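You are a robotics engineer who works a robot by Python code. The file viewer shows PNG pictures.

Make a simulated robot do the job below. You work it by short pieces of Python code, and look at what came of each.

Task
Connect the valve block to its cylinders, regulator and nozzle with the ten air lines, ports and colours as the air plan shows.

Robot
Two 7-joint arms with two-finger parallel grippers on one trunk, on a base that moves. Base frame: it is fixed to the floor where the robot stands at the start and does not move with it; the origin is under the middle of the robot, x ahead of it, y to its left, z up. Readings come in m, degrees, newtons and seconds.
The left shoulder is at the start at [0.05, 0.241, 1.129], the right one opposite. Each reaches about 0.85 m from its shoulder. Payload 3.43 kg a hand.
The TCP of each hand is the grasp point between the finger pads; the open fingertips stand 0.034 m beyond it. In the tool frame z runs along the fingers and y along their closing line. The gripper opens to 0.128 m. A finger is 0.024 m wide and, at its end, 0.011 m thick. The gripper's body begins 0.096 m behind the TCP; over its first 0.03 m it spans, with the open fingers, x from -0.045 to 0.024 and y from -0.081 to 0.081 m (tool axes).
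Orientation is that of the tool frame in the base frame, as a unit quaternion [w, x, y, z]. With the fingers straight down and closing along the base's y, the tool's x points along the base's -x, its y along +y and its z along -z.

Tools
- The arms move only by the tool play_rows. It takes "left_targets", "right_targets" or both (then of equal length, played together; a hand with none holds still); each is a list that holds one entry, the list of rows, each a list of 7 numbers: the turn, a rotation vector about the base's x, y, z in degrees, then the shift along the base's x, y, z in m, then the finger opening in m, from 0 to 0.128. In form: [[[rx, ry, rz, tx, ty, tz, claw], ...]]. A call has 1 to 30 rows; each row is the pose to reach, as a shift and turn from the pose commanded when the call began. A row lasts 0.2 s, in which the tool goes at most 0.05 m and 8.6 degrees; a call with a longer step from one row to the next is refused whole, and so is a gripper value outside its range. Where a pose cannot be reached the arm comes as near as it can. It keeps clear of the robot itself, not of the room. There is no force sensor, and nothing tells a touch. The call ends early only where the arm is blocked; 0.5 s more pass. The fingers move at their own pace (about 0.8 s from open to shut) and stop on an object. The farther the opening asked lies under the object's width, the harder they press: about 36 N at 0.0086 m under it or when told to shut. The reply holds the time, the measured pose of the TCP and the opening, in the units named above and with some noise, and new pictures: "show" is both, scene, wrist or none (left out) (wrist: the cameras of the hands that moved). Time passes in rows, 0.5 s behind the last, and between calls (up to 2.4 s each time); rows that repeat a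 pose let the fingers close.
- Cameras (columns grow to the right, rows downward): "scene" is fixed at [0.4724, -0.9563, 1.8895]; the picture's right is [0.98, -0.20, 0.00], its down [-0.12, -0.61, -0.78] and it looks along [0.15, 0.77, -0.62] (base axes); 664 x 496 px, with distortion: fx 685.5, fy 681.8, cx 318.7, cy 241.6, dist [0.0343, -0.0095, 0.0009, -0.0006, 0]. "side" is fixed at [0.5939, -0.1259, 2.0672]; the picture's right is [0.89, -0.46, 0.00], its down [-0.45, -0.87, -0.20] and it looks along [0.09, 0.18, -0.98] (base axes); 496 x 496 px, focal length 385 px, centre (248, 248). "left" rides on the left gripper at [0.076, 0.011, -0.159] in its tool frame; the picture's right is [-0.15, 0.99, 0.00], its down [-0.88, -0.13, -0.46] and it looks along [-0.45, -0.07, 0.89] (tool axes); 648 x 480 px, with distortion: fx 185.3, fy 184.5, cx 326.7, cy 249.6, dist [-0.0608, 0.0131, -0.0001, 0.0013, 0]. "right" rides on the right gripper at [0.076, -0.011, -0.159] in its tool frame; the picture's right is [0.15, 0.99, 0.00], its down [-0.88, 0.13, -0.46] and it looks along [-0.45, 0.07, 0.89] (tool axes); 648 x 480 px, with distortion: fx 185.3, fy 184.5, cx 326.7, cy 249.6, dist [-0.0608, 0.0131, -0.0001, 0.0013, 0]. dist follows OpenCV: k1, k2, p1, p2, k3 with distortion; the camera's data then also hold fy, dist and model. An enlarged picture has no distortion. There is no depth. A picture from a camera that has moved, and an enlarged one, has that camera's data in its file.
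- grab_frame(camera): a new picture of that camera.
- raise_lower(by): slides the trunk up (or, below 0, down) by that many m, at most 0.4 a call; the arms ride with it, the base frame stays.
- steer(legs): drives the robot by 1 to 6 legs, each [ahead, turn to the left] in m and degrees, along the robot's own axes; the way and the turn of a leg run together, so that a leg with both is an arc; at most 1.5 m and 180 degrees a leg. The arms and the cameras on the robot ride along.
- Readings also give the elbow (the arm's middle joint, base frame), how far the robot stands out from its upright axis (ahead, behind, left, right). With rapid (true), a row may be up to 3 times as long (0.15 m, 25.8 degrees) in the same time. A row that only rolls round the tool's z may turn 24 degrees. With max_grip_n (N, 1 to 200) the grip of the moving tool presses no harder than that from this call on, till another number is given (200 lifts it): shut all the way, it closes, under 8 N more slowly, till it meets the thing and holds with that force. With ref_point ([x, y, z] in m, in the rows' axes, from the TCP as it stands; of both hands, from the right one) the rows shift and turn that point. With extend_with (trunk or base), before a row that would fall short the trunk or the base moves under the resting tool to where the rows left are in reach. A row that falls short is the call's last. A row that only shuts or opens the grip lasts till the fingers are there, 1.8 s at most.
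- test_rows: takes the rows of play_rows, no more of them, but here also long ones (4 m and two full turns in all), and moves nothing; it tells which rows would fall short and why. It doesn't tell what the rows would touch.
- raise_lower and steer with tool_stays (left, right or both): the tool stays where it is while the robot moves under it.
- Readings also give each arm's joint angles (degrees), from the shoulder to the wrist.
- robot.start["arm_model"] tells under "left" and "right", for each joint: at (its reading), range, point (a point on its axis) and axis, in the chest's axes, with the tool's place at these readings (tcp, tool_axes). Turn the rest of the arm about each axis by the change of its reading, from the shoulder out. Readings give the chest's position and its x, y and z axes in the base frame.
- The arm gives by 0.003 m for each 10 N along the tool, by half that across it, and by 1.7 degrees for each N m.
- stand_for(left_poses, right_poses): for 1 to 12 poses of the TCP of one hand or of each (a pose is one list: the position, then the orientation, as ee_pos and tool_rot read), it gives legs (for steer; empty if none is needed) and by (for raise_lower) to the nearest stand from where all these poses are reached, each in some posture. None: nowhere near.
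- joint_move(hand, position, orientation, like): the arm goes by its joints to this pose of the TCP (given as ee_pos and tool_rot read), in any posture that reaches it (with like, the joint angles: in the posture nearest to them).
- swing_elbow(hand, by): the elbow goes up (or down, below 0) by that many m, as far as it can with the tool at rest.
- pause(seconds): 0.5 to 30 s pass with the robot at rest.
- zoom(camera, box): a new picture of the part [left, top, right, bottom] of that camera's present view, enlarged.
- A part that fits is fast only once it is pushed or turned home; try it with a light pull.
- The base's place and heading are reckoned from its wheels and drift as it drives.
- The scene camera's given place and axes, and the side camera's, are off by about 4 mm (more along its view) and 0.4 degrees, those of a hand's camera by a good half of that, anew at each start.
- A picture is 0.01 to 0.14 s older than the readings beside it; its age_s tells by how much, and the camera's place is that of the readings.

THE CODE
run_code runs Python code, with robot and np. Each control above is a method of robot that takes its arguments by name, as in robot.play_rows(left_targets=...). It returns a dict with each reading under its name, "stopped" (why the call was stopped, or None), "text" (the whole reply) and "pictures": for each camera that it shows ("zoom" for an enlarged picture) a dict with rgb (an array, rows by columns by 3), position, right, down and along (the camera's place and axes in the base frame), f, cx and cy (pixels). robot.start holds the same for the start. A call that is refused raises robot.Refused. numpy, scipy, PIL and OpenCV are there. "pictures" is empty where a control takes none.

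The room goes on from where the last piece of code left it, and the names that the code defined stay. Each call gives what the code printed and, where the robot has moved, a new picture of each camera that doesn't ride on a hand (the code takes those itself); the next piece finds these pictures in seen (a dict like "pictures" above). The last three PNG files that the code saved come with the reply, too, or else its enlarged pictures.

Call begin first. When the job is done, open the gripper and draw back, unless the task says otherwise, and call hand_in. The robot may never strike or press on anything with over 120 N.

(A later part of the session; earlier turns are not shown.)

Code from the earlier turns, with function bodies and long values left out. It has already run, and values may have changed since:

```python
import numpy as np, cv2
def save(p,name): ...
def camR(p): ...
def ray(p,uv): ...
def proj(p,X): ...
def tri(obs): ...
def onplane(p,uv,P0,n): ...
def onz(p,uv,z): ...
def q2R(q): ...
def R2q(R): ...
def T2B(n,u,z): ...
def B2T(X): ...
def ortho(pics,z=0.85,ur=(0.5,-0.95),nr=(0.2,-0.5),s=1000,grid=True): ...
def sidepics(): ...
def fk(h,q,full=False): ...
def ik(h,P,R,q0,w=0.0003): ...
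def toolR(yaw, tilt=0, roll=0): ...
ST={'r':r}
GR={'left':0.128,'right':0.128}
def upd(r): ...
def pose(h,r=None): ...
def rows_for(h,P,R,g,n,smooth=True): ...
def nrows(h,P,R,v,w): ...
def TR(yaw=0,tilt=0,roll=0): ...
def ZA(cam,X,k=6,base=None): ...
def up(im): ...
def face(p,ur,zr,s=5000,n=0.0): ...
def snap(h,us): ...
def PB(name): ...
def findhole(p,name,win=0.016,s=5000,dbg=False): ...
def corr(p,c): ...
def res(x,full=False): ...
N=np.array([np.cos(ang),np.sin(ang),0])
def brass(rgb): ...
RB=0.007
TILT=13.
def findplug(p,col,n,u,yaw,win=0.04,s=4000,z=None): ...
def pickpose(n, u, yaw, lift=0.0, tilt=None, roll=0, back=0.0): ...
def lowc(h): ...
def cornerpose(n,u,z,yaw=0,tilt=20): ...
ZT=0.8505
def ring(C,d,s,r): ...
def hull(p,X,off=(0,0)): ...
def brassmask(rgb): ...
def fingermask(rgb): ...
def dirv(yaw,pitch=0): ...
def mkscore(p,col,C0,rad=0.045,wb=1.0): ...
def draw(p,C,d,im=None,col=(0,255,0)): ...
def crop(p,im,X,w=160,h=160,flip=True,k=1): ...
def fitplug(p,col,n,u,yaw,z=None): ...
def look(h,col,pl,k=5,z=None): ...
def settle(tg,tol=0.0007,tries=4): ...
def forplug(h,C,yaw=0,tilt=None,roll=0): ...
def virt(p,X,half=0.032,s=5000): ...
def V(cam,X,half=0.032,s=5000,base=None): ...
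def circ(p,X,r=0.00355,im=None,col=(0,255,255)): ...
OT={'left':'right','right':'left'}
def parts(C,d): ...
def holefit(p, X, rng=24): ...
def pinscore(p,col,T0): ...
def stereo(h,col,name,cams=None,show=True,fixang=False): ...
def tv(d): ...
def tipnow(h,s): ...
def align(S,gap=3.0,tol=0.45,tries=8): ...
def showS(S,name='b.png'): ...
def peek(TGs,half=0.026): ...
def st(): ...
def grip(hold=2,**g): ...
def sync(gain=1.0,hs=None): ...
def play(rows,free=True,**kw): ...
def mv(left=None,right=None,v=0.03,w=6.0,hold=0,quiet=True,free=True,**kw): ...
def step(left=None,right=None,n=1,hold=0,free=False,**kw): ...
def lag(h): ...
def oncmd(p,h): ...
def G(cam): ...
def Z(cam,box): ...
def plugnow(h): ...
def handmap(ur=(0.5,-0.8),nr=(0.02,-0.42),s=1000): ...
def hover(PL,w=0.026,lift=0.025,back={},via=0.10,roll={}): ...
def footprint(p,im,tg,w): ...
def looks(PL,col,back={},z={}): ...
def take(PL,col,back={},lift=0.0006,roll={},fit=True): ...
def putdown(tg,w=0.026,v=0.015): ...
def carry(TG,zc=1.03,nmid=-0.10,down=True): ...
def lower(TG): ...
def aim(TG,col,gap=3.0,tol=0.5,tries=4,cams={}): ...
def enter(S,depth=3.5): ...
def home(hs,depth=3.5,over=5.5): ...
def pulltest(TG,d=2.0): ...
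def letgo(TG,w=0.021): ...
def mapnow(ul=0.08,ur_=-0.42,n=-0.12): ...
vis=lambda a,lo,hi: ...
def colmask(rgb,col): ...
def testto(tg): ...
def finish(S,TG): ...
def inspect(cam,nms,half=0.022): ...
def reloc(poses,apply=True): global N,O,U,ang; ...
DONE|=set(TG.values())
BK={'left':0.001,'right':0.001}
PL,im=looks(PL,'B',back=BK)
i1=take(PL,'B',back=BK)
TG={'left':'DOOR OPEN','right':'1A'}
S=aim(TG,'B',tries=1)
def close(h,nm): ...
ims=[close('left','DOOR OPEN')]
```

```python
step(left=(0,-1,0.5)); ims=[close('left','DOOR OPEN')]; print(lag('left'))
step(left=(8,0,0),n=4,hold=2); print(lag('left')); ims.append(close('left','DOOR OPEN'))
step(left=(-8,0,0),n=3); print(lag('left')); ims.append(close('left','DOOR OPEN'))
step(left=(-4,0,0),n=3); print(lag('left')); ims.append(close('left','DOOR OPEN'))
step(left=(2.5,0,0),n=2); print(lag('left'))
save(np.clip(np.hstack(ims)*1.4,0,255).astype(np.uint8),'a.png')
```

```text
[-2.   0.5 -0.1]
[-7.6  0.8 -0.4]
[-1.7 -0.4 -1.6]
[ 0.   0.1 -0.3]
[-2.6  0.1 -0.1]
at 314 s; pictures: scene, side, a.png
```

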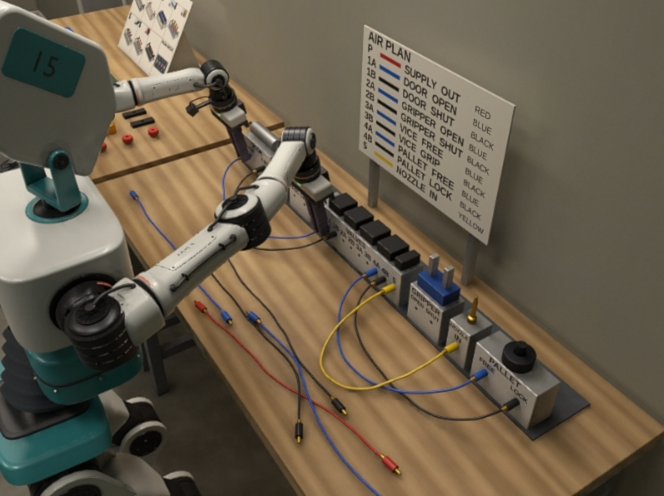

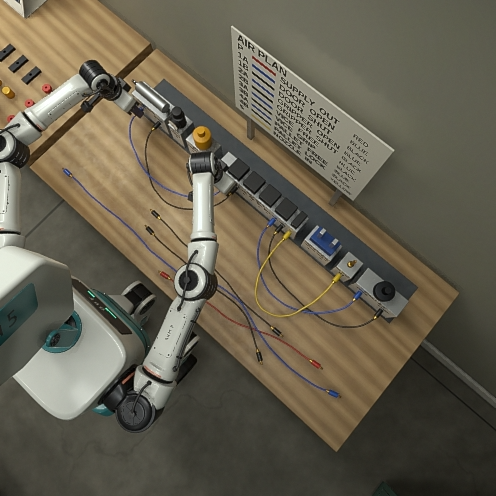

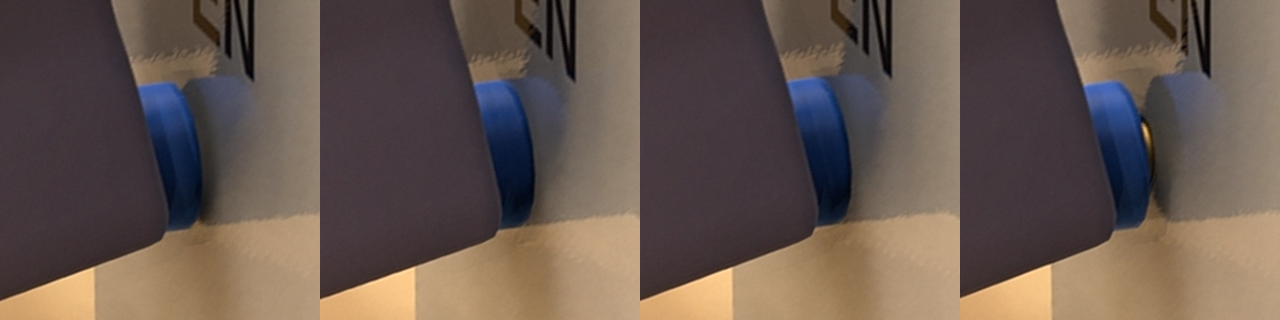

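```python
def gapN(im):
    r_,g_,b_=[cv2.GaussianBlur(im[...,i].astype(np.float32),(0,0),1.0) for i in range(3)]
    m=(b_>r_+25)[135:175]; xe=np.mean([np.nonzero(row)[0].max() for row in m])
    dk=(r_<22)[20:60,215:300]; xn=215+np.mean([np.nonzero(row)[0].max() for row in dk if row.any()])
    return round((xn-xe)/10,2)
ims=[]
def rec(t):
    im=close('left','DOOR OPEN'); ims.append(im[40:280,80:300]); print(t,lag('left'),'tilt %.1f'%np.degrees(np.arcsin(pose('left')[1][:,2]@N)),'N-edge mm',gapN(im))
rec('now')
step(left=(9.5,0,0),n=5,hold=5); rec('pushed')
step(left=(1.5,0,0),n=1,hold=3); rec('pushed+')
step(left=(-9.5,0,0),n=4); rec('eased')
for i in range(2):
    step(left=(-1.5,0,0)); rec('pull %d'%i)
save(np.clip(np.hstack(ims)*1.4,0,255).astype(np.uint8),'a.png')
```

```text
now [-2.6  0.1 -0.1] tilt 13.6 N-edge mm 6.81
Traceback (most recent call last):
  File "code62", line 11, in <module>
    step(left=(9.5,0,0),n=5,hold=5); rec('pushed')
                                     ~~~^^^^^^^^^^
  File "code62", line 9, in rec
    im=close('left','DOOR OPEN'); ims.append(im[40:280,80:300]); print(t,lag('left'),'tilt %.1f'%np.degrees(np.arcsin(pose('left')[1][:,2]@N)),'N-edge mm',gapN(im))
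                                                                                                                                                           ~~~~^^^^
  File "code62", line 4, in gapN
    m=(b_>r_+25)[135:175]; xe=np.mean([np.nonzero(row)[0].max() for row in m])
                                       ~~~~~~~~~~~~~~~~~~~~~~^^
ValueError: zero-size array to reduction operation maximum which has no identity
at 316 s; pictures: scene, side, 958_zoom.png, 961_zoom.png
```

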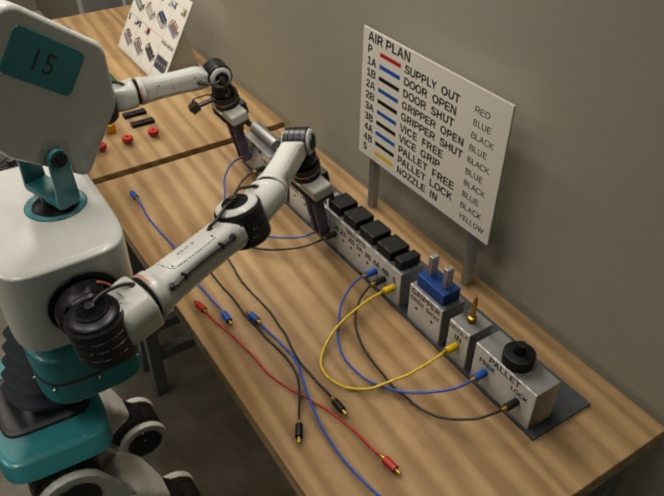

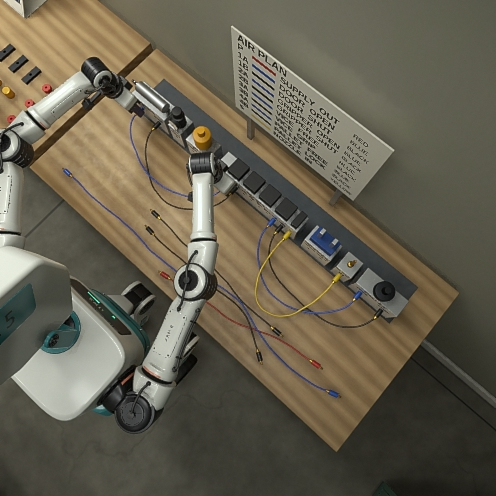

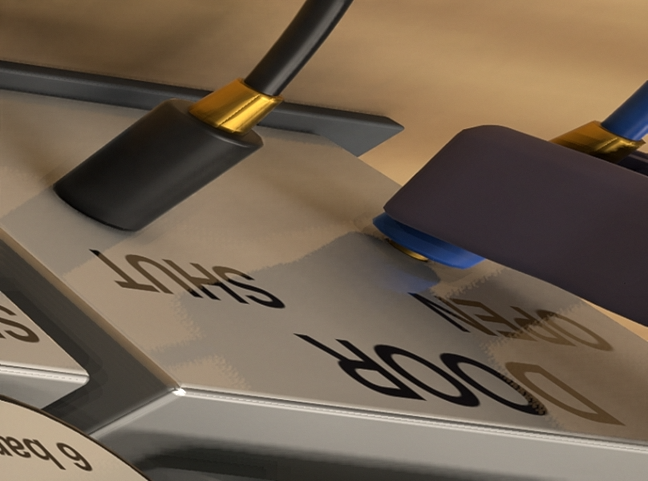

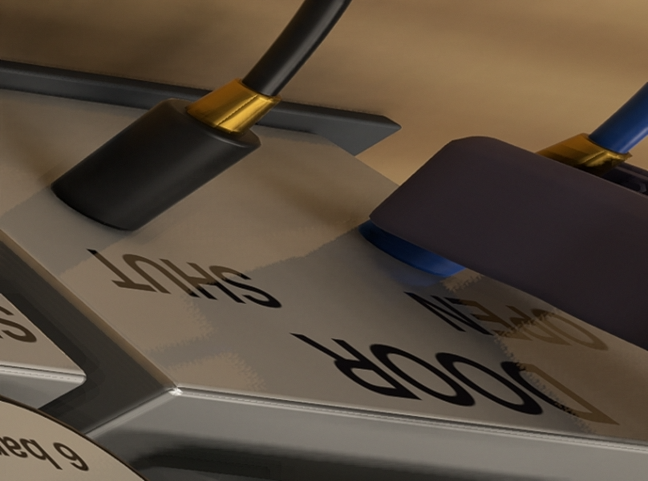

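```python
def gapN(im):
    try:
        r_,g_,b_=[cv2.GaussianBlur(im[...,i].astype(np.float32),(0,0),1.0) for i in range(3)]
        m=(b_>1.5*r_+4)[135:175]; xe=np.mean([np.nonzero(row)[0].max() for row in m if row.any()])
        dk=(r_<0.5*np.median(r_[20:60,270:300]))[20:60,215:300]; xn=215+np.mean([np.nonzero(row)[0].max() for row in dk if row.any()])
        return round((xn-xe)/10,2)
    except Exception as e: return None
ims=[]; rec('pushed')
step(left=(1.0,0,0),n=1,hold=3); rec('pushed+')
step(left=(-8.5,0,0),n=4); rec('eased')
for i in range(3):
    step(left=(-1.2,0,0)); rec('pull %d'%i)
save(np.clip(np.hstack(ims)*1.4,0,255).astype(np.uint8),'a.png')
```

```text
pushed [-8.4  0.5  0.4] tilt 12.3 N-edge mm 4.32
pushed+ [-9.3  0.5  0.5] tilt 12.3 N-edge mm 4.3
eased [-1.1  0.5  0.5] tilt 13.5 N-edge mm 4.28
pull 0 [-0.   0.5  0.5] tilt 13.6 N-edge mm 4.24
pull 1 [-0.2 -0.9 -0.9] tilt 13.9 N-edge mm 5.44
pull 2 [-0.5 -0.4 -1.2] tilt 13.9 N-edge mm 6.46
at 319 s; pictures: scene, side, a.png
```

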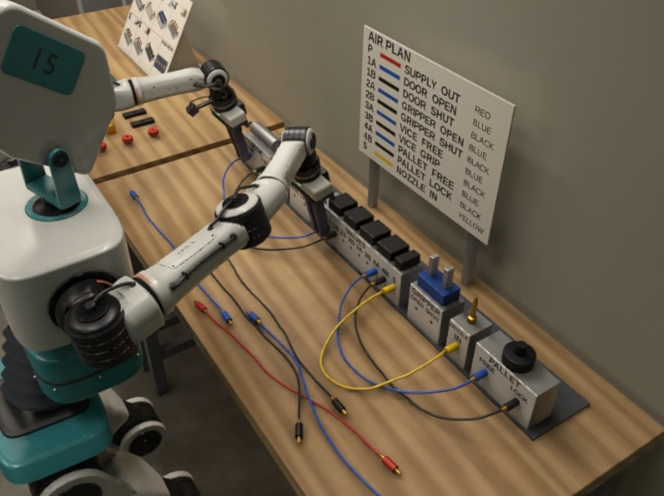

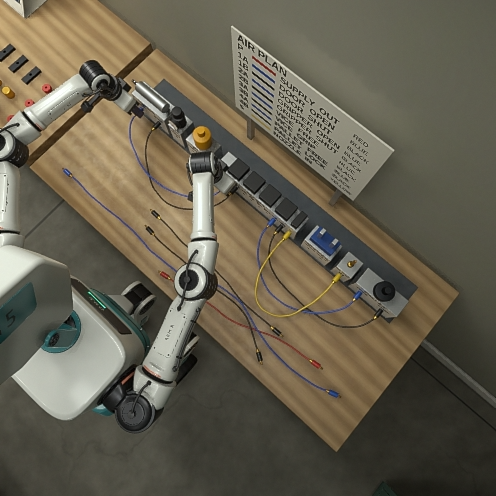

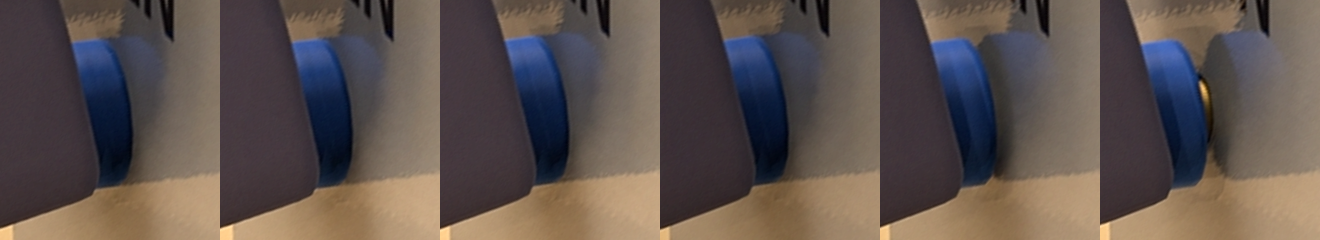

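```python
ims=[]; print('right lag',lag('right')); r=ST['r']; print(r['robot x, y, heading'],r['chest axes'],B2T(r['chest position']))
step(left=(11,0,0),n=5,hold=2); rec('pushed'); r=ST['r']; print(r['robot x, y, heading'],r['chest axes'],B2T(r['chest position']))
step(left=(-5.5,0,0),n=3); rec('eased'); r=ST['r']; print(r['robot x, y, heading'],r['chest axes'],B2T(r['chest position']))
grip(hold=3,left=0.021); rec('open'); r=ST['r']; print(r['robot x, y, heading'],r['chest axes'],B2T(r['chest position']))
for d in (-3,3,-3,3):
    step(left=(d,0,0)); print(lag('left'),'tilt %.1f'%np.degrees(np.arcsin(pose('left')[1][:,2]@N)))
rec('open2')
save(np.clip(np.hstack(ims)*1.4,0,255).astype(np.uint8),'a.png')
```

```text
right lag [ 1.4 -0.3  0. ]
[0.1599, 0.037, 21.1] [[0.9354, 0.3535, -0.0009], [-0.3535, 0.9354, -0.0002], [0.0008, 0.0005, 1.0]] [-0.6517 -0.0797  1.1299]
pushed [-7.9 -0.7 -0.1] tilt 12.3 N-edge mm 4.42
[0.1599, 0.0369, 21.1] [[0.9354, 0.3537, 0.0005], [-0.3537, 0.9354, 0.0002], [-0.0004, -0.0003, 1.0]] [-0.6531 -0.0802  1.1304]
eased [-2.9 -0.8 -0.6] tilt 13.3 N-edge mm 4.3
[0.16, 0.037, 21.1] [[0.9355, 0.3533, -0.0005], [-0.3533, 0.9355, -0.0002], [0.0004, 0.0003, 1.0]] [-0.653  -0.0808  1.1288]
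open [-4.5 -0.6 -0.4] tilt 13.3 N-edge mm 4.33
[0.1599, 0.037, 21.1] [[0.9354, 0.3536, 0.0], [-0.3536, 0.9354, 0.0001], [0.0, -0.0001, 1.0]] [-0.6535 -0.081   1.1288]
[-4.8 -0.1  0.4] tilt 13.4
[-4.2 -1.4  0.2] tilt 13.3
[-5.7 -0.9  0.1] tilt 13.4
[-4.7  0.1 -0.2] tilt 13.3
open2 [-4.7  0.1 -0.2] tilt 13.3 N-edge mm 4.33
at 325 s; pictures: scene, side, a.png
```

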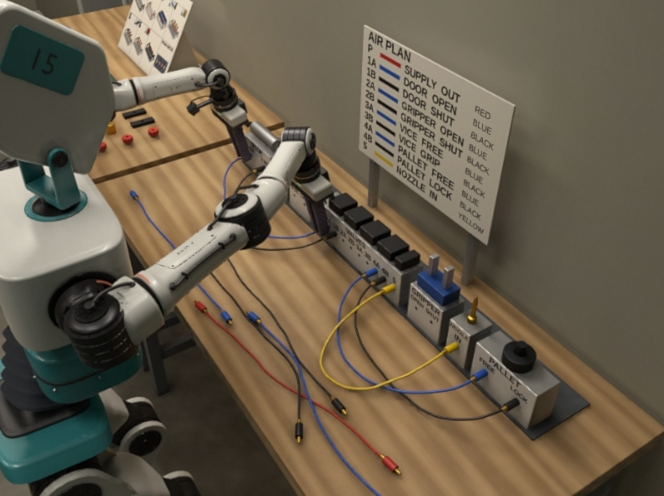

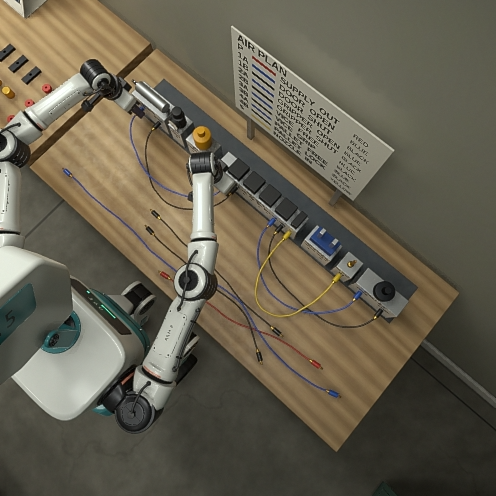

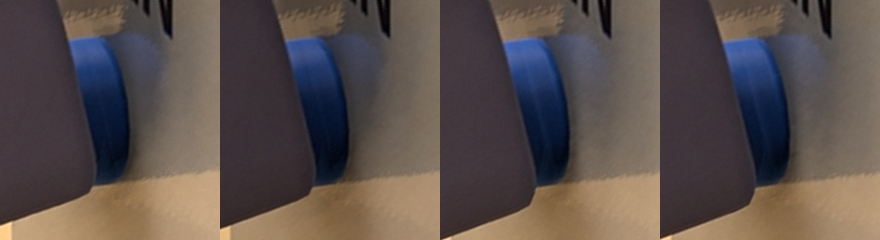

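```python
print(ST['r']['left_joint angles'])
sync(1.0,['left'])
step(right=(5,0,0),n=3,hold=1); step(right=(-4,0,0),n=2); print(lag('right'))
i1=letgo(TG); DONE|=set(TG.values()); save(i1,'a.png')
def pulltest(TG,d=1.5):
    step(**{h:(-d,0,0) for h in TG},n=2); print('pull lag',{h:lag(h).tolist() for h in TG}); im=peek(TG)
    step(**{h:(d,0,0) for h in TG},n=1)
    for h in TG:
        step(**{h:(5.5,0,0)},n=3,hold=1); step(**{h:(-4.5,0,0)},n=2)
    return im
def letgo(TG,w=0.021):
    grip(hold=3,**{h:w for h in TG}); print('open',[ST['r'][h+'_gripper_width'] for h in TG],'free lag',{h:lag(h).tolist() for h in TG}); sync(0.6)
    step(**{h:(-12,0,50) for h in TG},n=5,free=True); im=peek(TG)
    step(**{h:(-50,0,40) for h in TG},n=3,free=True); DONE.update(TG.values()); return im
mapnow(0.15,-0.36,-0.18)
```

```text
[95.1, 48.0, -93.9, 55.9, -89.5, 78.7, -171.3]
[-0.9  1.2 -0.2]
open [0.0203, 0.0204]
at 334 s; pictures: scene, side, a.png, m.png
```

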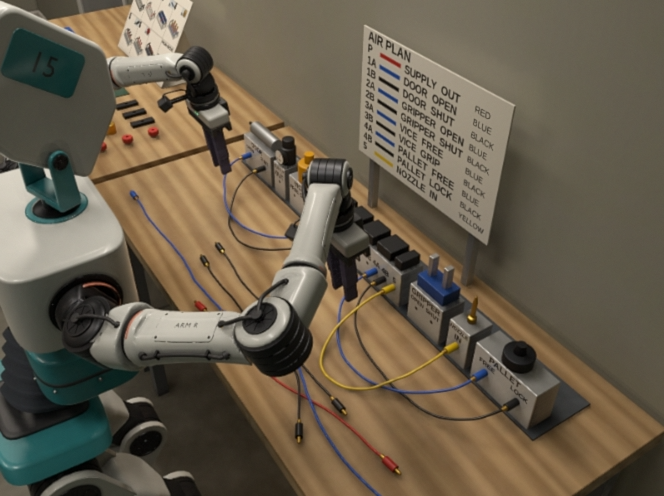

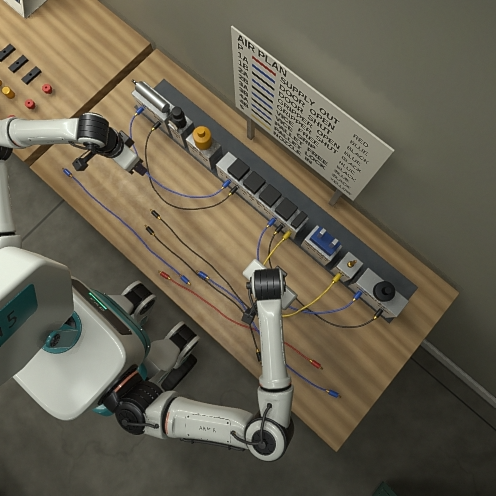

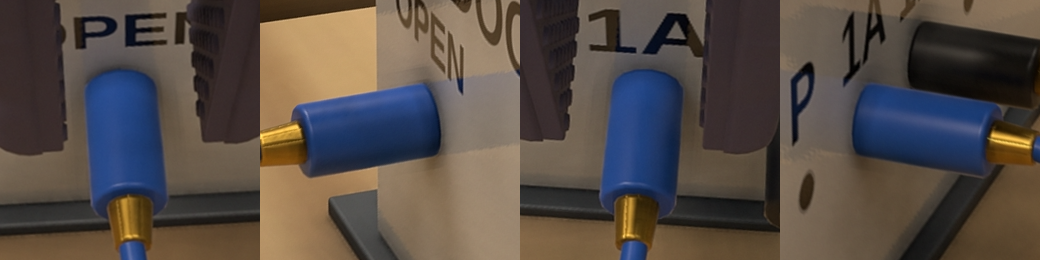

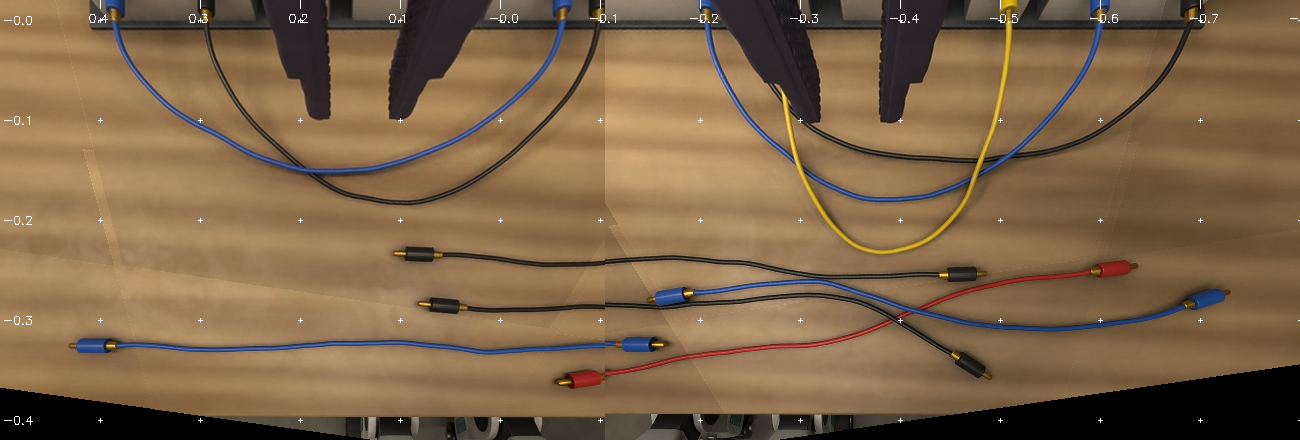

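```python
PL={'left':(-0.234,0.081,90)}
hover(PL,w=0.026,back=BK); PL,im=looks(PL,'K',back=BK)
i1=take(PL,'K',back=BK)
mv(left=forplug('left',T2B(PL['left'][0],PL['left'][1]+0.035,ZT+RB+0.006),90),v=0.008,free=False)
PL={'right':(-0.255,-0.428,-90)}
hover(PL,w=0.023,back=BK); PL,im2=looks(PL,'K',back=BK)
save(np.hstack([im,i1,im2]),'a.png')
```

```text
left plug [-0.2349  0.0834 86.4666] score 0.54
down lag {'left': [1.9, -0.7, 0.1]}
left w 0.0135 IH [-1.2 -0.  29.6] score 0.52
right plug [ -0.2555  -0.4221 -91.7948] score 0.63
at 348 s; pictures: scene, side, a.png
```

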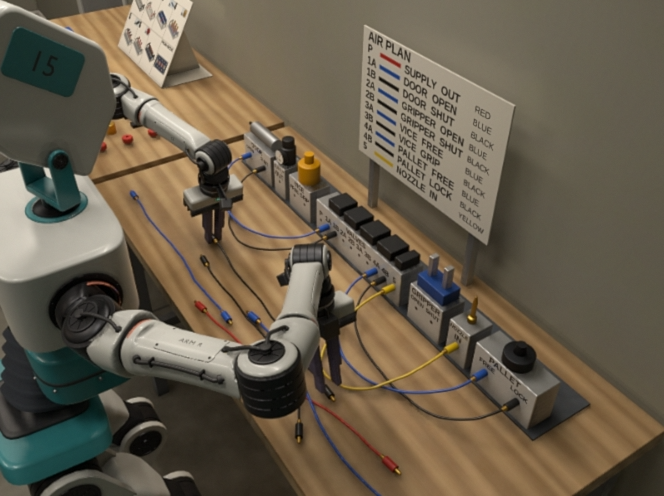

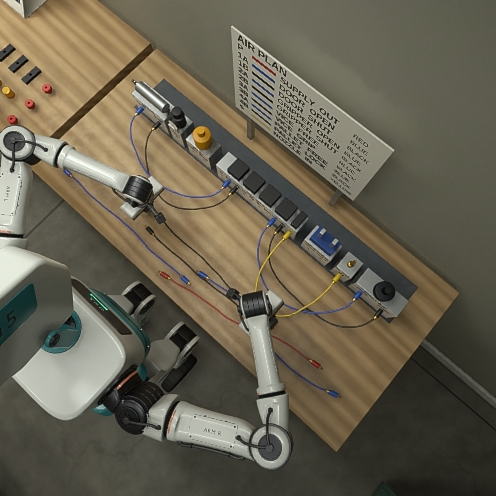

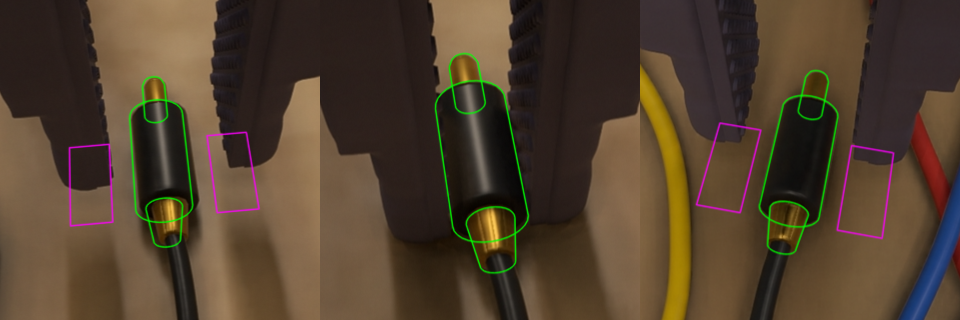

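```python
def aim(TG,col,gap=3.0,tol=0.7,tries=5,cams={}):
    S={}; todo=list(TG)
    for i in range(tries):
        mvs={}
        for h in todo:
            S[h]=stereo(h,col,TG[h],cams=cams.get(h)); e=S[h]['e']+np.array([gap,0,0])
            if np.abs(e[1:]).max()>6 or abs(e[0])>9: showS(S); raise RuntimeError('big offset')
            if np.hypot(e[1],e[2])>tol or abs(e[0])>1.3: mvs[h]=-e*np.array([1,0.7,0.7])
        todo=list(mvs)
        if not mvs or i==tries-1: break
        step(**mvs,n=2)
    showS(S); return S
i1=take(PL,'K',back=BK); save(i1,'a.png')
assert all(0.0125<ST['r'][h+'_gripper_width']<0.0145 for h in GR)
TG={'left':'VICE GRIP','right':'3B'}
carry(TG,zc=1.04)
S=aim(TG,'K')
```

```text
down lag {'right': [1.1, 0.3, 0.1]}
right w 0.0134 IH [-5.1 -1.  30.5] score 0.51
left T [-0.0416  0.0748  0.9277] err [ 0.8  0.6 -0.5] w 0.0135 q [  97   26  -97   72  -92   80 -133]
right T [-0.0458 -0.1948  0.9278] err [ 0.2 -0.4 -0.2] w 0.0134 q [ 101   20 -103   70  -87   77 -130]
left VICE GRIP tip-hole n,u,z [-6.6  0.1 -1.2] yaw,pitch [ 0.1 -1.1] dv [ 1.1 -0.1 -1. ] sc [1.15, 0.75] holes [(0.98, [-0.1, 0.6]), (0.96, [-0.7, 0.7])]
right 3B tip-hole n,u,z [-7.7 -1.7  0.4] yaw,pitch [ 0.1 -2.4] dv [ 0.3 -1.7  0.5] sc [1.27, 0.84] holes [(0.98, [-1.2, 1.3]), (1.0, [0.9, 0.5])]
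left VICE GRIP tip-hole n,u,z [-3.5  0.2 -0.4] yaw,pitch [0.1 1.4] dv [ 0.6  0.1 -1.1] sc [1.14, 0.71] holes [(0.96, [-0.4, -0.3]), (0.97, [-0.1, 0.5])]
right 3B tip-hole n,u,z [-3.3 -0.7  0. ] yaw,pitch [ 0.1 -0. ] dv [-0.  -1.8  0.4] sc [1.16, 0.84] holes [(0.87, [-1.0, 0.5]), (1.0, [0.1, 0.3])]
at 362 s; pictures: scene, side, a.png, b.png
```

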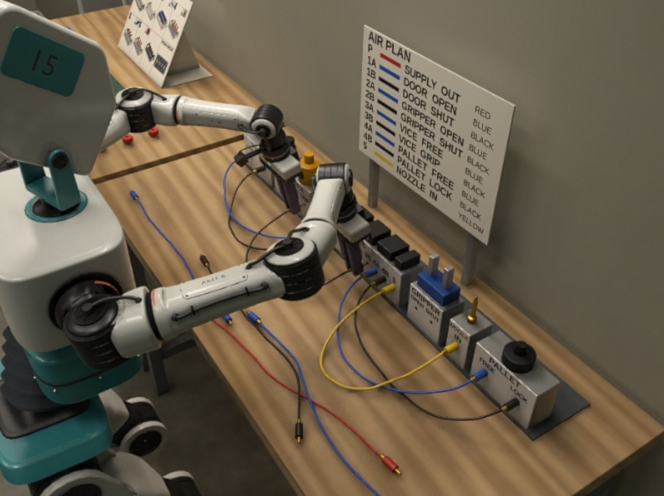

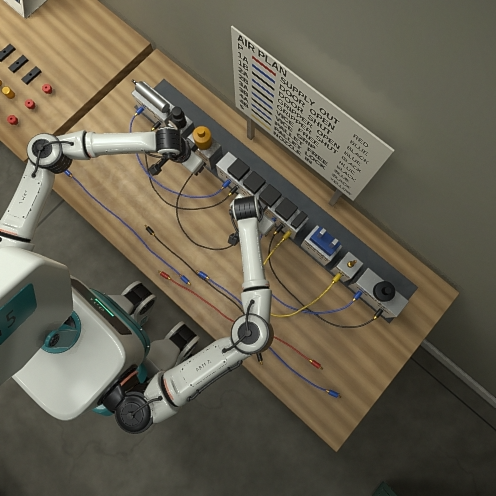

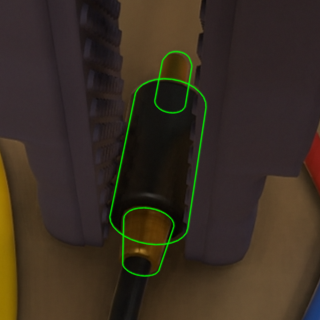

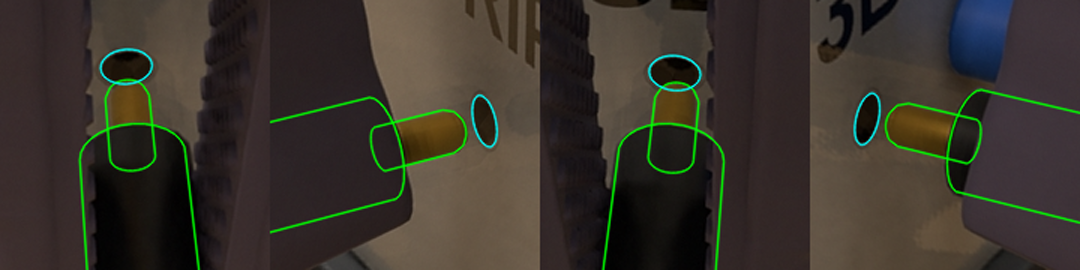

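```python
finish(S,TG)
```

```text
entered, lag {'left': [-0.2, 0.1, 1.2], 'right': [-1.0, -0.8, 0.1]}
right lag at 12 [-4.3 -0.2  1.9] pushed [-5.6 -1.2  1.9] eased [-0.5 -1.4  1.4] w 0.0134
left lag at 12 [-4.  -0.1  0.5] pushed [-4.5 -0.8  1.1] eased [ 0.6 -0.8  0.7] w 0.0135
pull lag {'left': [2.0, -0.8, 0.6], 'right': [1.8, -0.8, 0.1]}
at 373 s; pictures: scene, side, a.png
```

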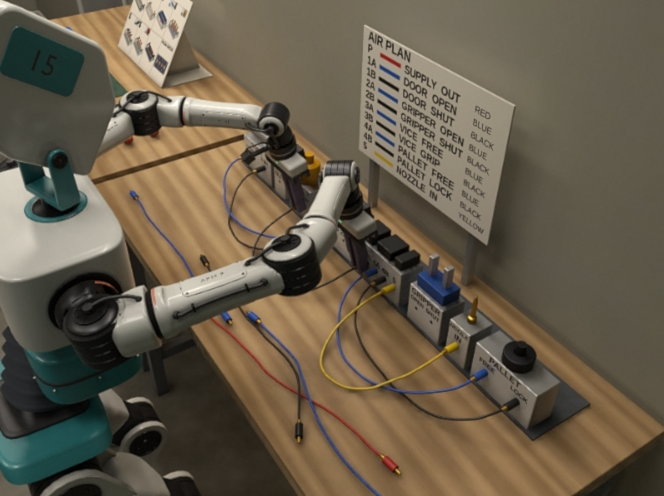

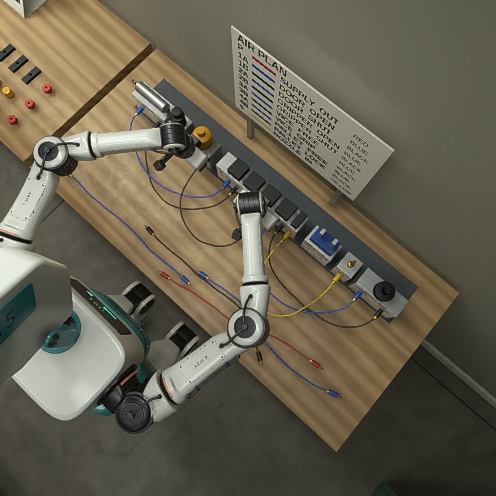

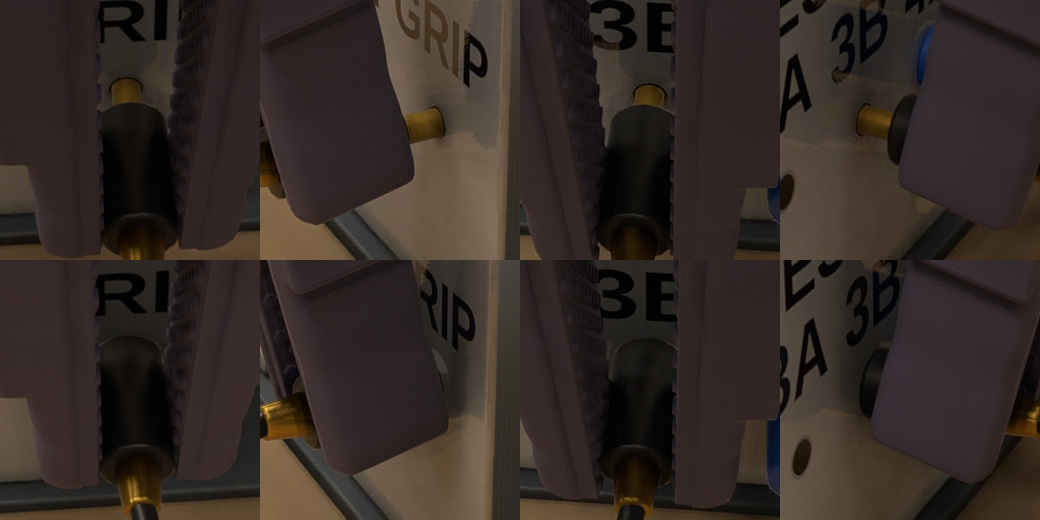

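```python
i1=letgo(TG); save(i1,'a.png')
mv(left=(T2B(-0.2,0.05,1.02),TR(30,TILT),0.026),right=(T2B(-0.22,-0.42,1.02),TR(-40,TILT),0.026))
c=V('right',T2B(-0.295,-0.39,ZT),0.05,3200)['rgb']
PL={'left':(-0.286,0.055,90),'right':(-0.345,-0.468,-123)}
hover(PL,w=0.026,back=BK); PL,im=looks(PL,'K',back=BK); save(np.hstack([im,c]),'b.png')
```

```text
open [0.0215, 0.0216] free lag {'left': [0.2, -0.4, 0.2], 'right': [0.1, 0.4, 1.4]}
left plug [-0.2863  0.0585 85.8543] score 0.54
right plug [  -0.3458   -0.4695 -122.0137] score 0.54
at 384 s; pictures: scene, side, a.png, b.png
```

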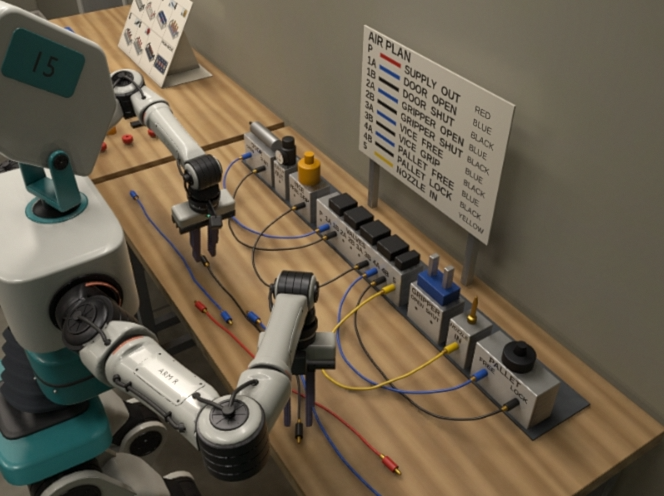

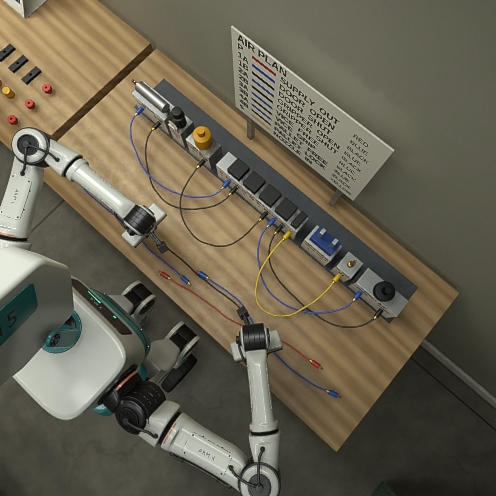

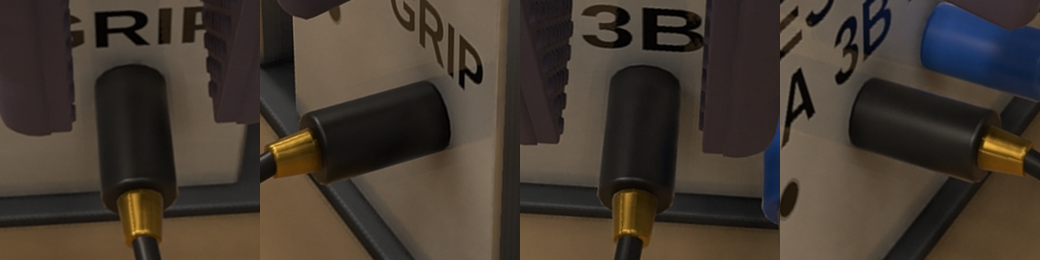

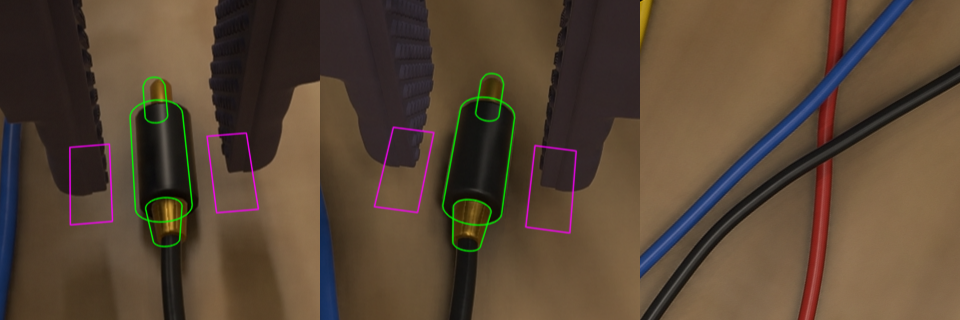

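```python
BK={'left':0.0025,'right':0.001}
PL['left']=(PL['left'][0]+0.0008,PL['left'][1],88)
i1=take(PL,'K',back=BK); save(i1,'a.png')
assert all(0.0125<ST['r'][h+'_gripper_width']<0.0145 for h in GR)
TG={'left':'2B','right':'GRIP SHUT'}
carry(TG,zc=1.04)
S=aim(TG,'K')
```

```text
down lag {'left': [-1.3, 0.4, -0.9], 'right': [-0.9, -0.0, -2.3]}
left w 0.0134 IH [-3.2  1.  30. ] score 0.57
right w 0.0133 IH [-3.7 -1.  30.1] score 0.62
left T [-0.0446 -0.1307  0.9277] err [-2.3  0.  -0.4] w 0.0134 q [  96   -9  -97   43  -90   81 -128]
right T [-0.0443 -0.4162  0.928 ] err [ 0.2 -1.2  0.4] w 0.0133 q [ 102   45 -104   72  -86   76 -153]
left 2B tip-hole n,u,z [-9.4 -1.1 -0.3] yaw,pitch [-0.  -0.1] dv [-0.7 -1.  -0.1] sc [1.18, 1.23] holes [(0.98, [-1.1, -0.4]), (0.95, [-1.8, -0.1])]
right GRIP SHUT tip-hole n,u,z [-8.7 -2.  -0.5] yaw,pitch [-0.  -4.2] dv [-0.7 -1.5 -0.6] sc [1.1, 0.75] holes [(1.0, [-1.1, 0.5]), (0.98, [-1.7, -0.7])]
left 2B tip-hole n,u,z [-3.2  0.2 -0.1] yaw,pitch [-0.   1.6] dv [-0.9 -0.5 -0.1] sc [1.11, 1.15] holes [(0.87, [-0.6, -1.0]), (0.94, [0.2, 0.4])]
right GRIP SHUT tip-hole n,u,z [-3.7  0.9 -0.3] yaw,pitch [-0.1 -2.3] dv [-1.4 -0.  -0.8] sc [1.03, 0.74] holes [(0.96, [0.4, -0.5]), (0.99, [-1.4, -1.1])]
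right GRIP SHUT tip-hole n,u,z [-2.7 -0.2 -0.5] yaw,pitch [ 0. -2.] dv [-1.1 -0.5 -1.2] sc [1.0, 0.74] holes [(0.86, [0.5, -0.5]), (0.98, [-1.3, -1.2])]
at 400 s; pictures: scene, side, a.png, b.png
```

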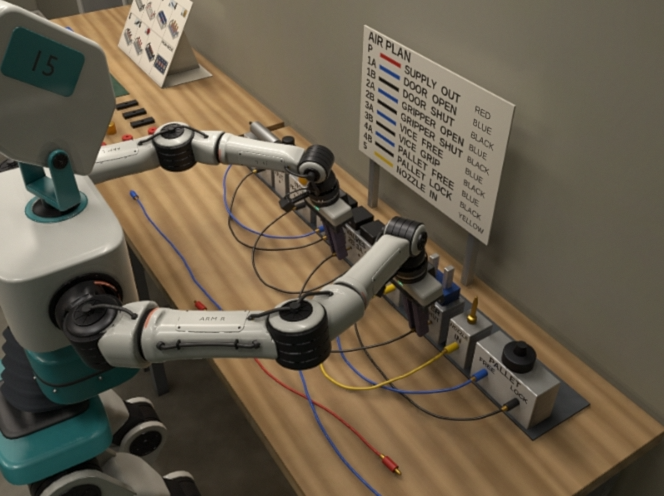

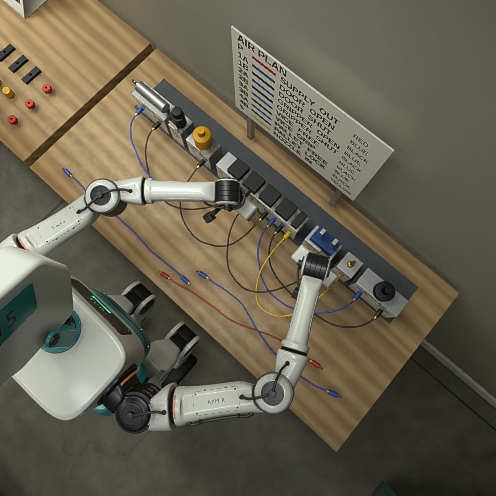

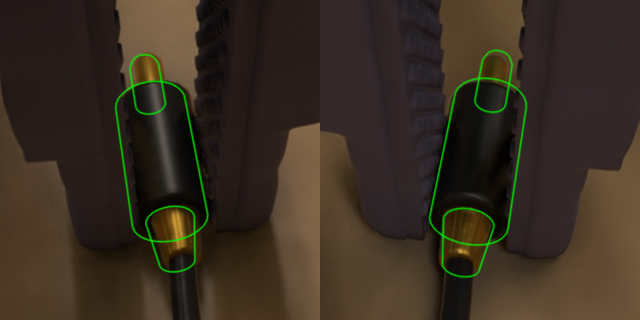

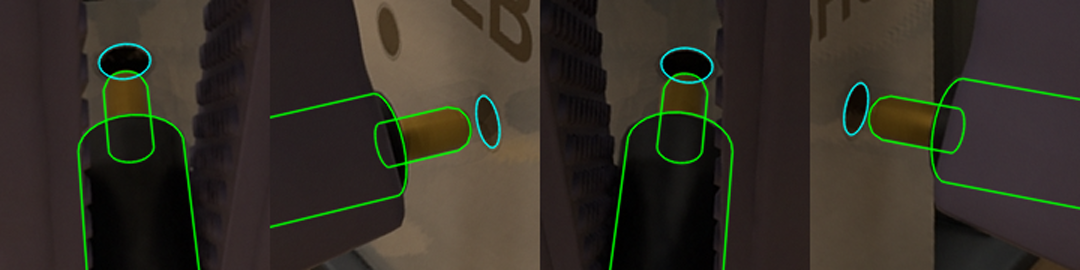

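```python
finish(S,TG)
```

```text
entered, lag {'left': [-0.1, 2.0, -0.3], 'right': [-1.2, 0.9, -0.1]}
right lag at 12 [-4.9 -1.3  1.4] pushed [-5.9  0.2  0.3] eased [-0.7  0.3 -0.1] w 0.0133
left lag at 12 [-5.6  1.1  1.2] pushed [-5.2 -0.2  0.1] eased [-0.2 -0.1 -0.3] w 0.0134
pull lag {'left': [2.0, 0.5, -0.2], 'right': [0.6, 0.3, -0.2]}
at 411 s; pictures: scene, side, a.png
```

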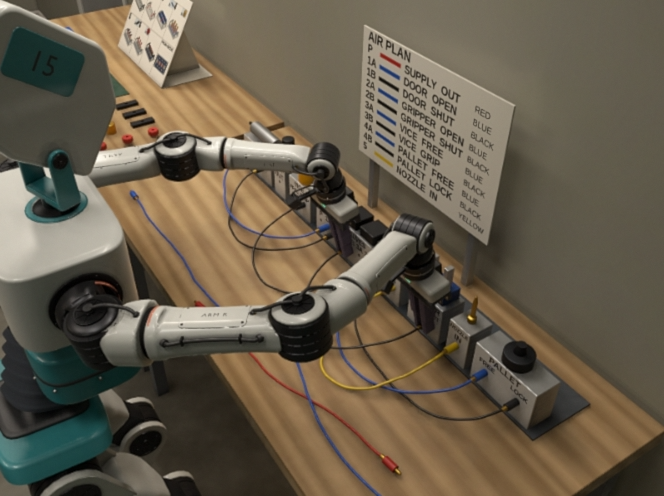

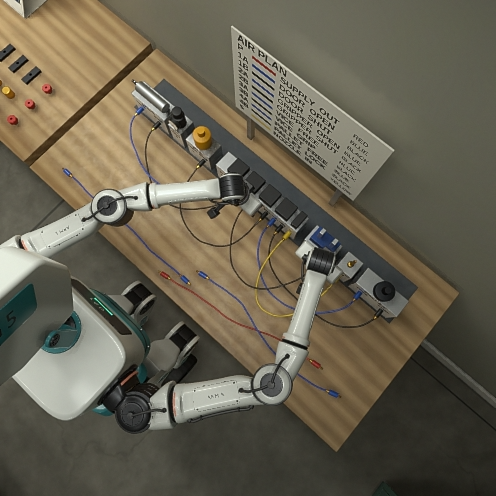

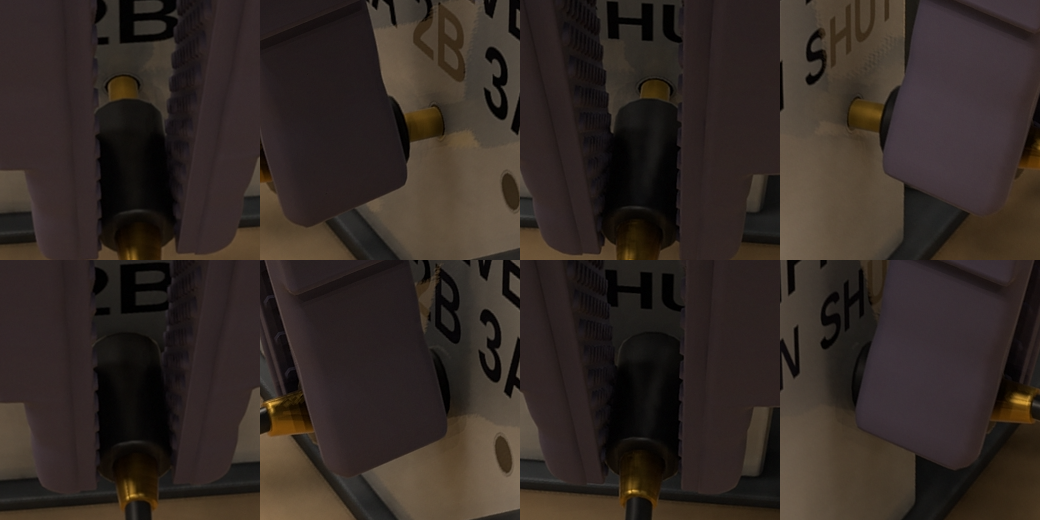

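```python
i1=letgo(TG); save(i1,'a.png')
mapnow(0.12,-0.42,-0.20)
for nm,PLx in (('B3',{'left':(-0.276,-0.172,98),'right':(-0.279,-0.708,-72)}),('B4',{'left':(-0.325,0.405,90),'right':(-0.324,-0.138,-90)}),('R',{'left':(-0.359,-0.083,98),'right':(-0.249,-0.612,-83)})):
    print(nm); testto({h:pickpose(*PLx[h]) for h in PLx})
```

```text
open [0.0214, 0.0208] free lag {'left': [-0.3, 1.7, 1.9], 'right': [-1.1, 0.3, 0.2]}
B3
every row is in reach
B4
every row is in reach
R
every row is in reach
at 417 s; pictures: scene, side, a.png, m.png
```

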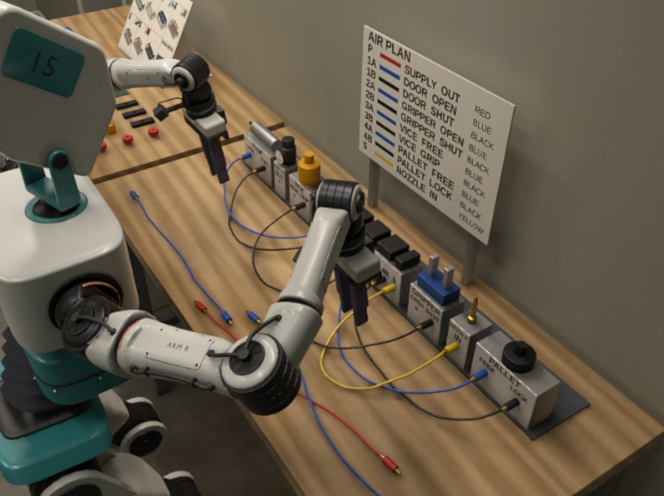

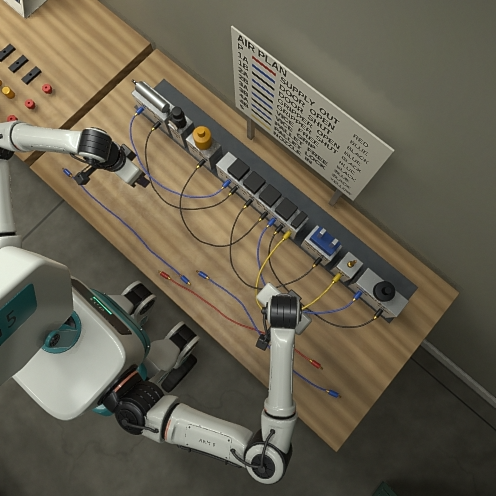

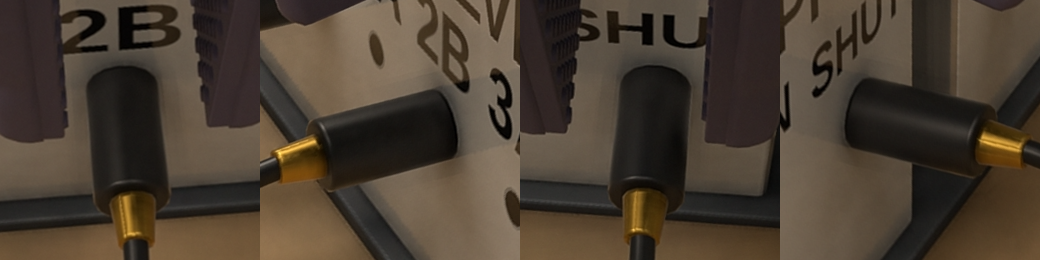

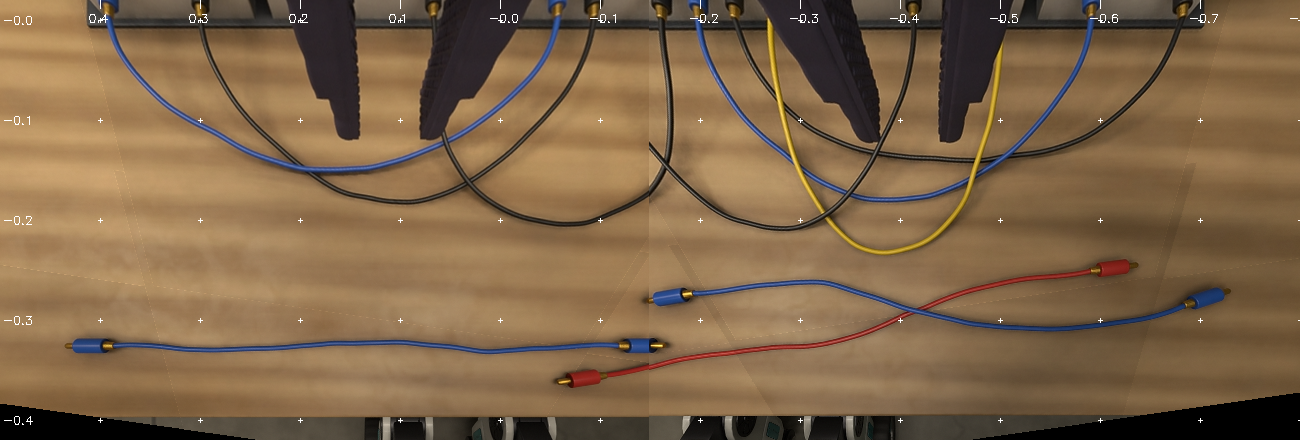

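```python
PL={'left':(-0.276,-0.171,98),'right':(-0.279,-0.708,-72)}
mv(right=(*pickpose(*PL['right'],lift=0.12),0.028))
hover(PL,w=0.028,back=BK); PL,im=looks(PL,'B',back=BK); save(im,'a.png'); print(ST['r']['left_joint angles'],ST['r']['right_joint angles'])
```

```text
left plug [ -0.277   -0.1684 100.141 ] score 0.67
right plug [ -0.2809  -0.7033 -71.322 ] score 0.84
[105.5, -16.8, -104.9, 70.7, -68.8, 90.4, 1.1] [107.0, 92.9, -103.4, 93.8, -103.1, 89.6, -107.2]
at 426 s; pictures: scene, side, a.png
```

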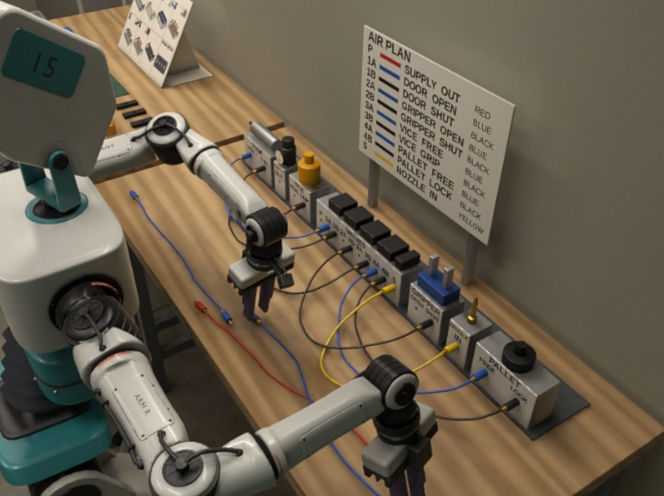

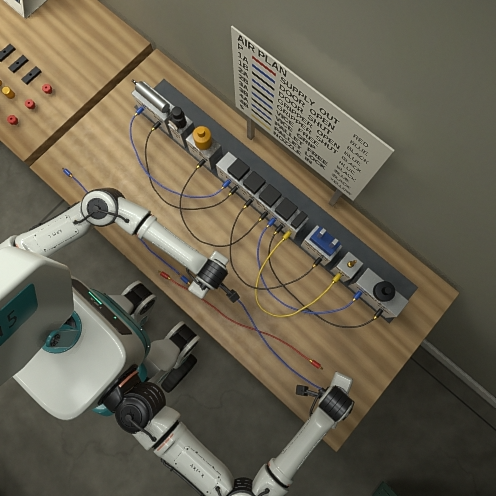

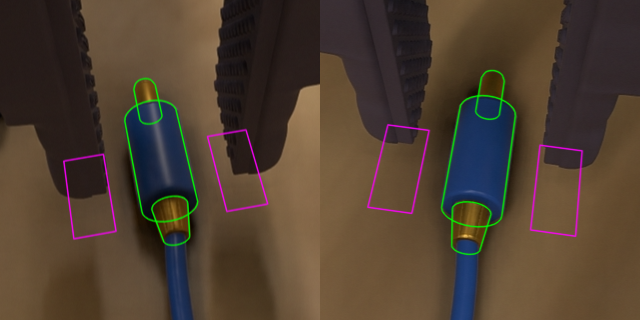

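```python
i1=take(PL,'B',back=BK); save(i1,'a.png')
assert all(0.0125<ST['r'][h+'_gripper_width']<0.0145 for h in GR)
step(left=(0,5,20),right=(0,15,20),n=3,free=True); step(left=(0,70,20),right=(0,70,20),n=5,free=True)
TG={'left':'2A','right':'GRIP OPEN'}
carry(TG,zc=1.04)
S=aim(TG,'B')
```

```text
down lag {'left': [-0.5, -0.4, 0.4], 'right': [-0.1, -0.3, -0.0]}
left w 0.0137 IH [-3.7  0.  30.1] score 0.54
right w 0.0135 IH [-3.2 -1.  30. ] score 0.68
left T [-0.0445 -0.0986  0.9277] err [-0.6 -0.  -0.5] w 0.0138 q [  97   -3  -98   51  -90   81 -126]
right T [-0.0441 -0.368   0.9283] err [-0.9 -0.7  1.3] w 0.0135 q [  97   42  -96   75  -92   79 -146]
left 2A tip-hole n,u,z [-9.9 -0.7 -0.5] yaw,pitch [-0.  -3.4] dv [-1.7 -0.7 -0.3] sc [1.14, 0.35] holes [(0.97, [-0.9, -0.2]), (0.93, [-0.6, -0.1])]
right GRIP OPEN tip-hole n,u,z [-7.7 -1.4 -1. ] yaw,pitch [-0.1 -2. ] dv [ 0.6 -1.2 -1.4] sc [1.12, 0.72] holes [(0.99, [-0.8, 0.1]), (0.97, [-1.2, -0.5])]
left 2A tip-hole n,u,z [-2.4 -0.1 -0.7] yaw,pitch [ 0.  -1.1] dv [-1.1 -0.6 -0.9] sc [1.14, 0.49] holes [(0.85, [-1.0, -0.7]), (0.88, [-0.9, -0.2])]
right GRIP OPEN tip-hole n,u,z [-2.7 -0.3 -1. ] yaw,pitch [-0.1 -0.9] dv [ 0.9 -1.  -2.1] sc [1.09, 0.74] holes [(0.9, [-0.7, -0.5]), (0.99, [-0.5, -0.7])]
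right GRIP OPEN tip-hole n,u,z [-3.3 -0.  -0.5] yaw,pitch [-0.1 -0.8] dv [ 0.7 -0.9 -2.3] sc [1.09, 0.73] holes [(0.91, [-0.6, -0.8]), (0.97, [-0.5, -0.9])]
at 443 s; pictures: scene, side, a.png, b.png
```

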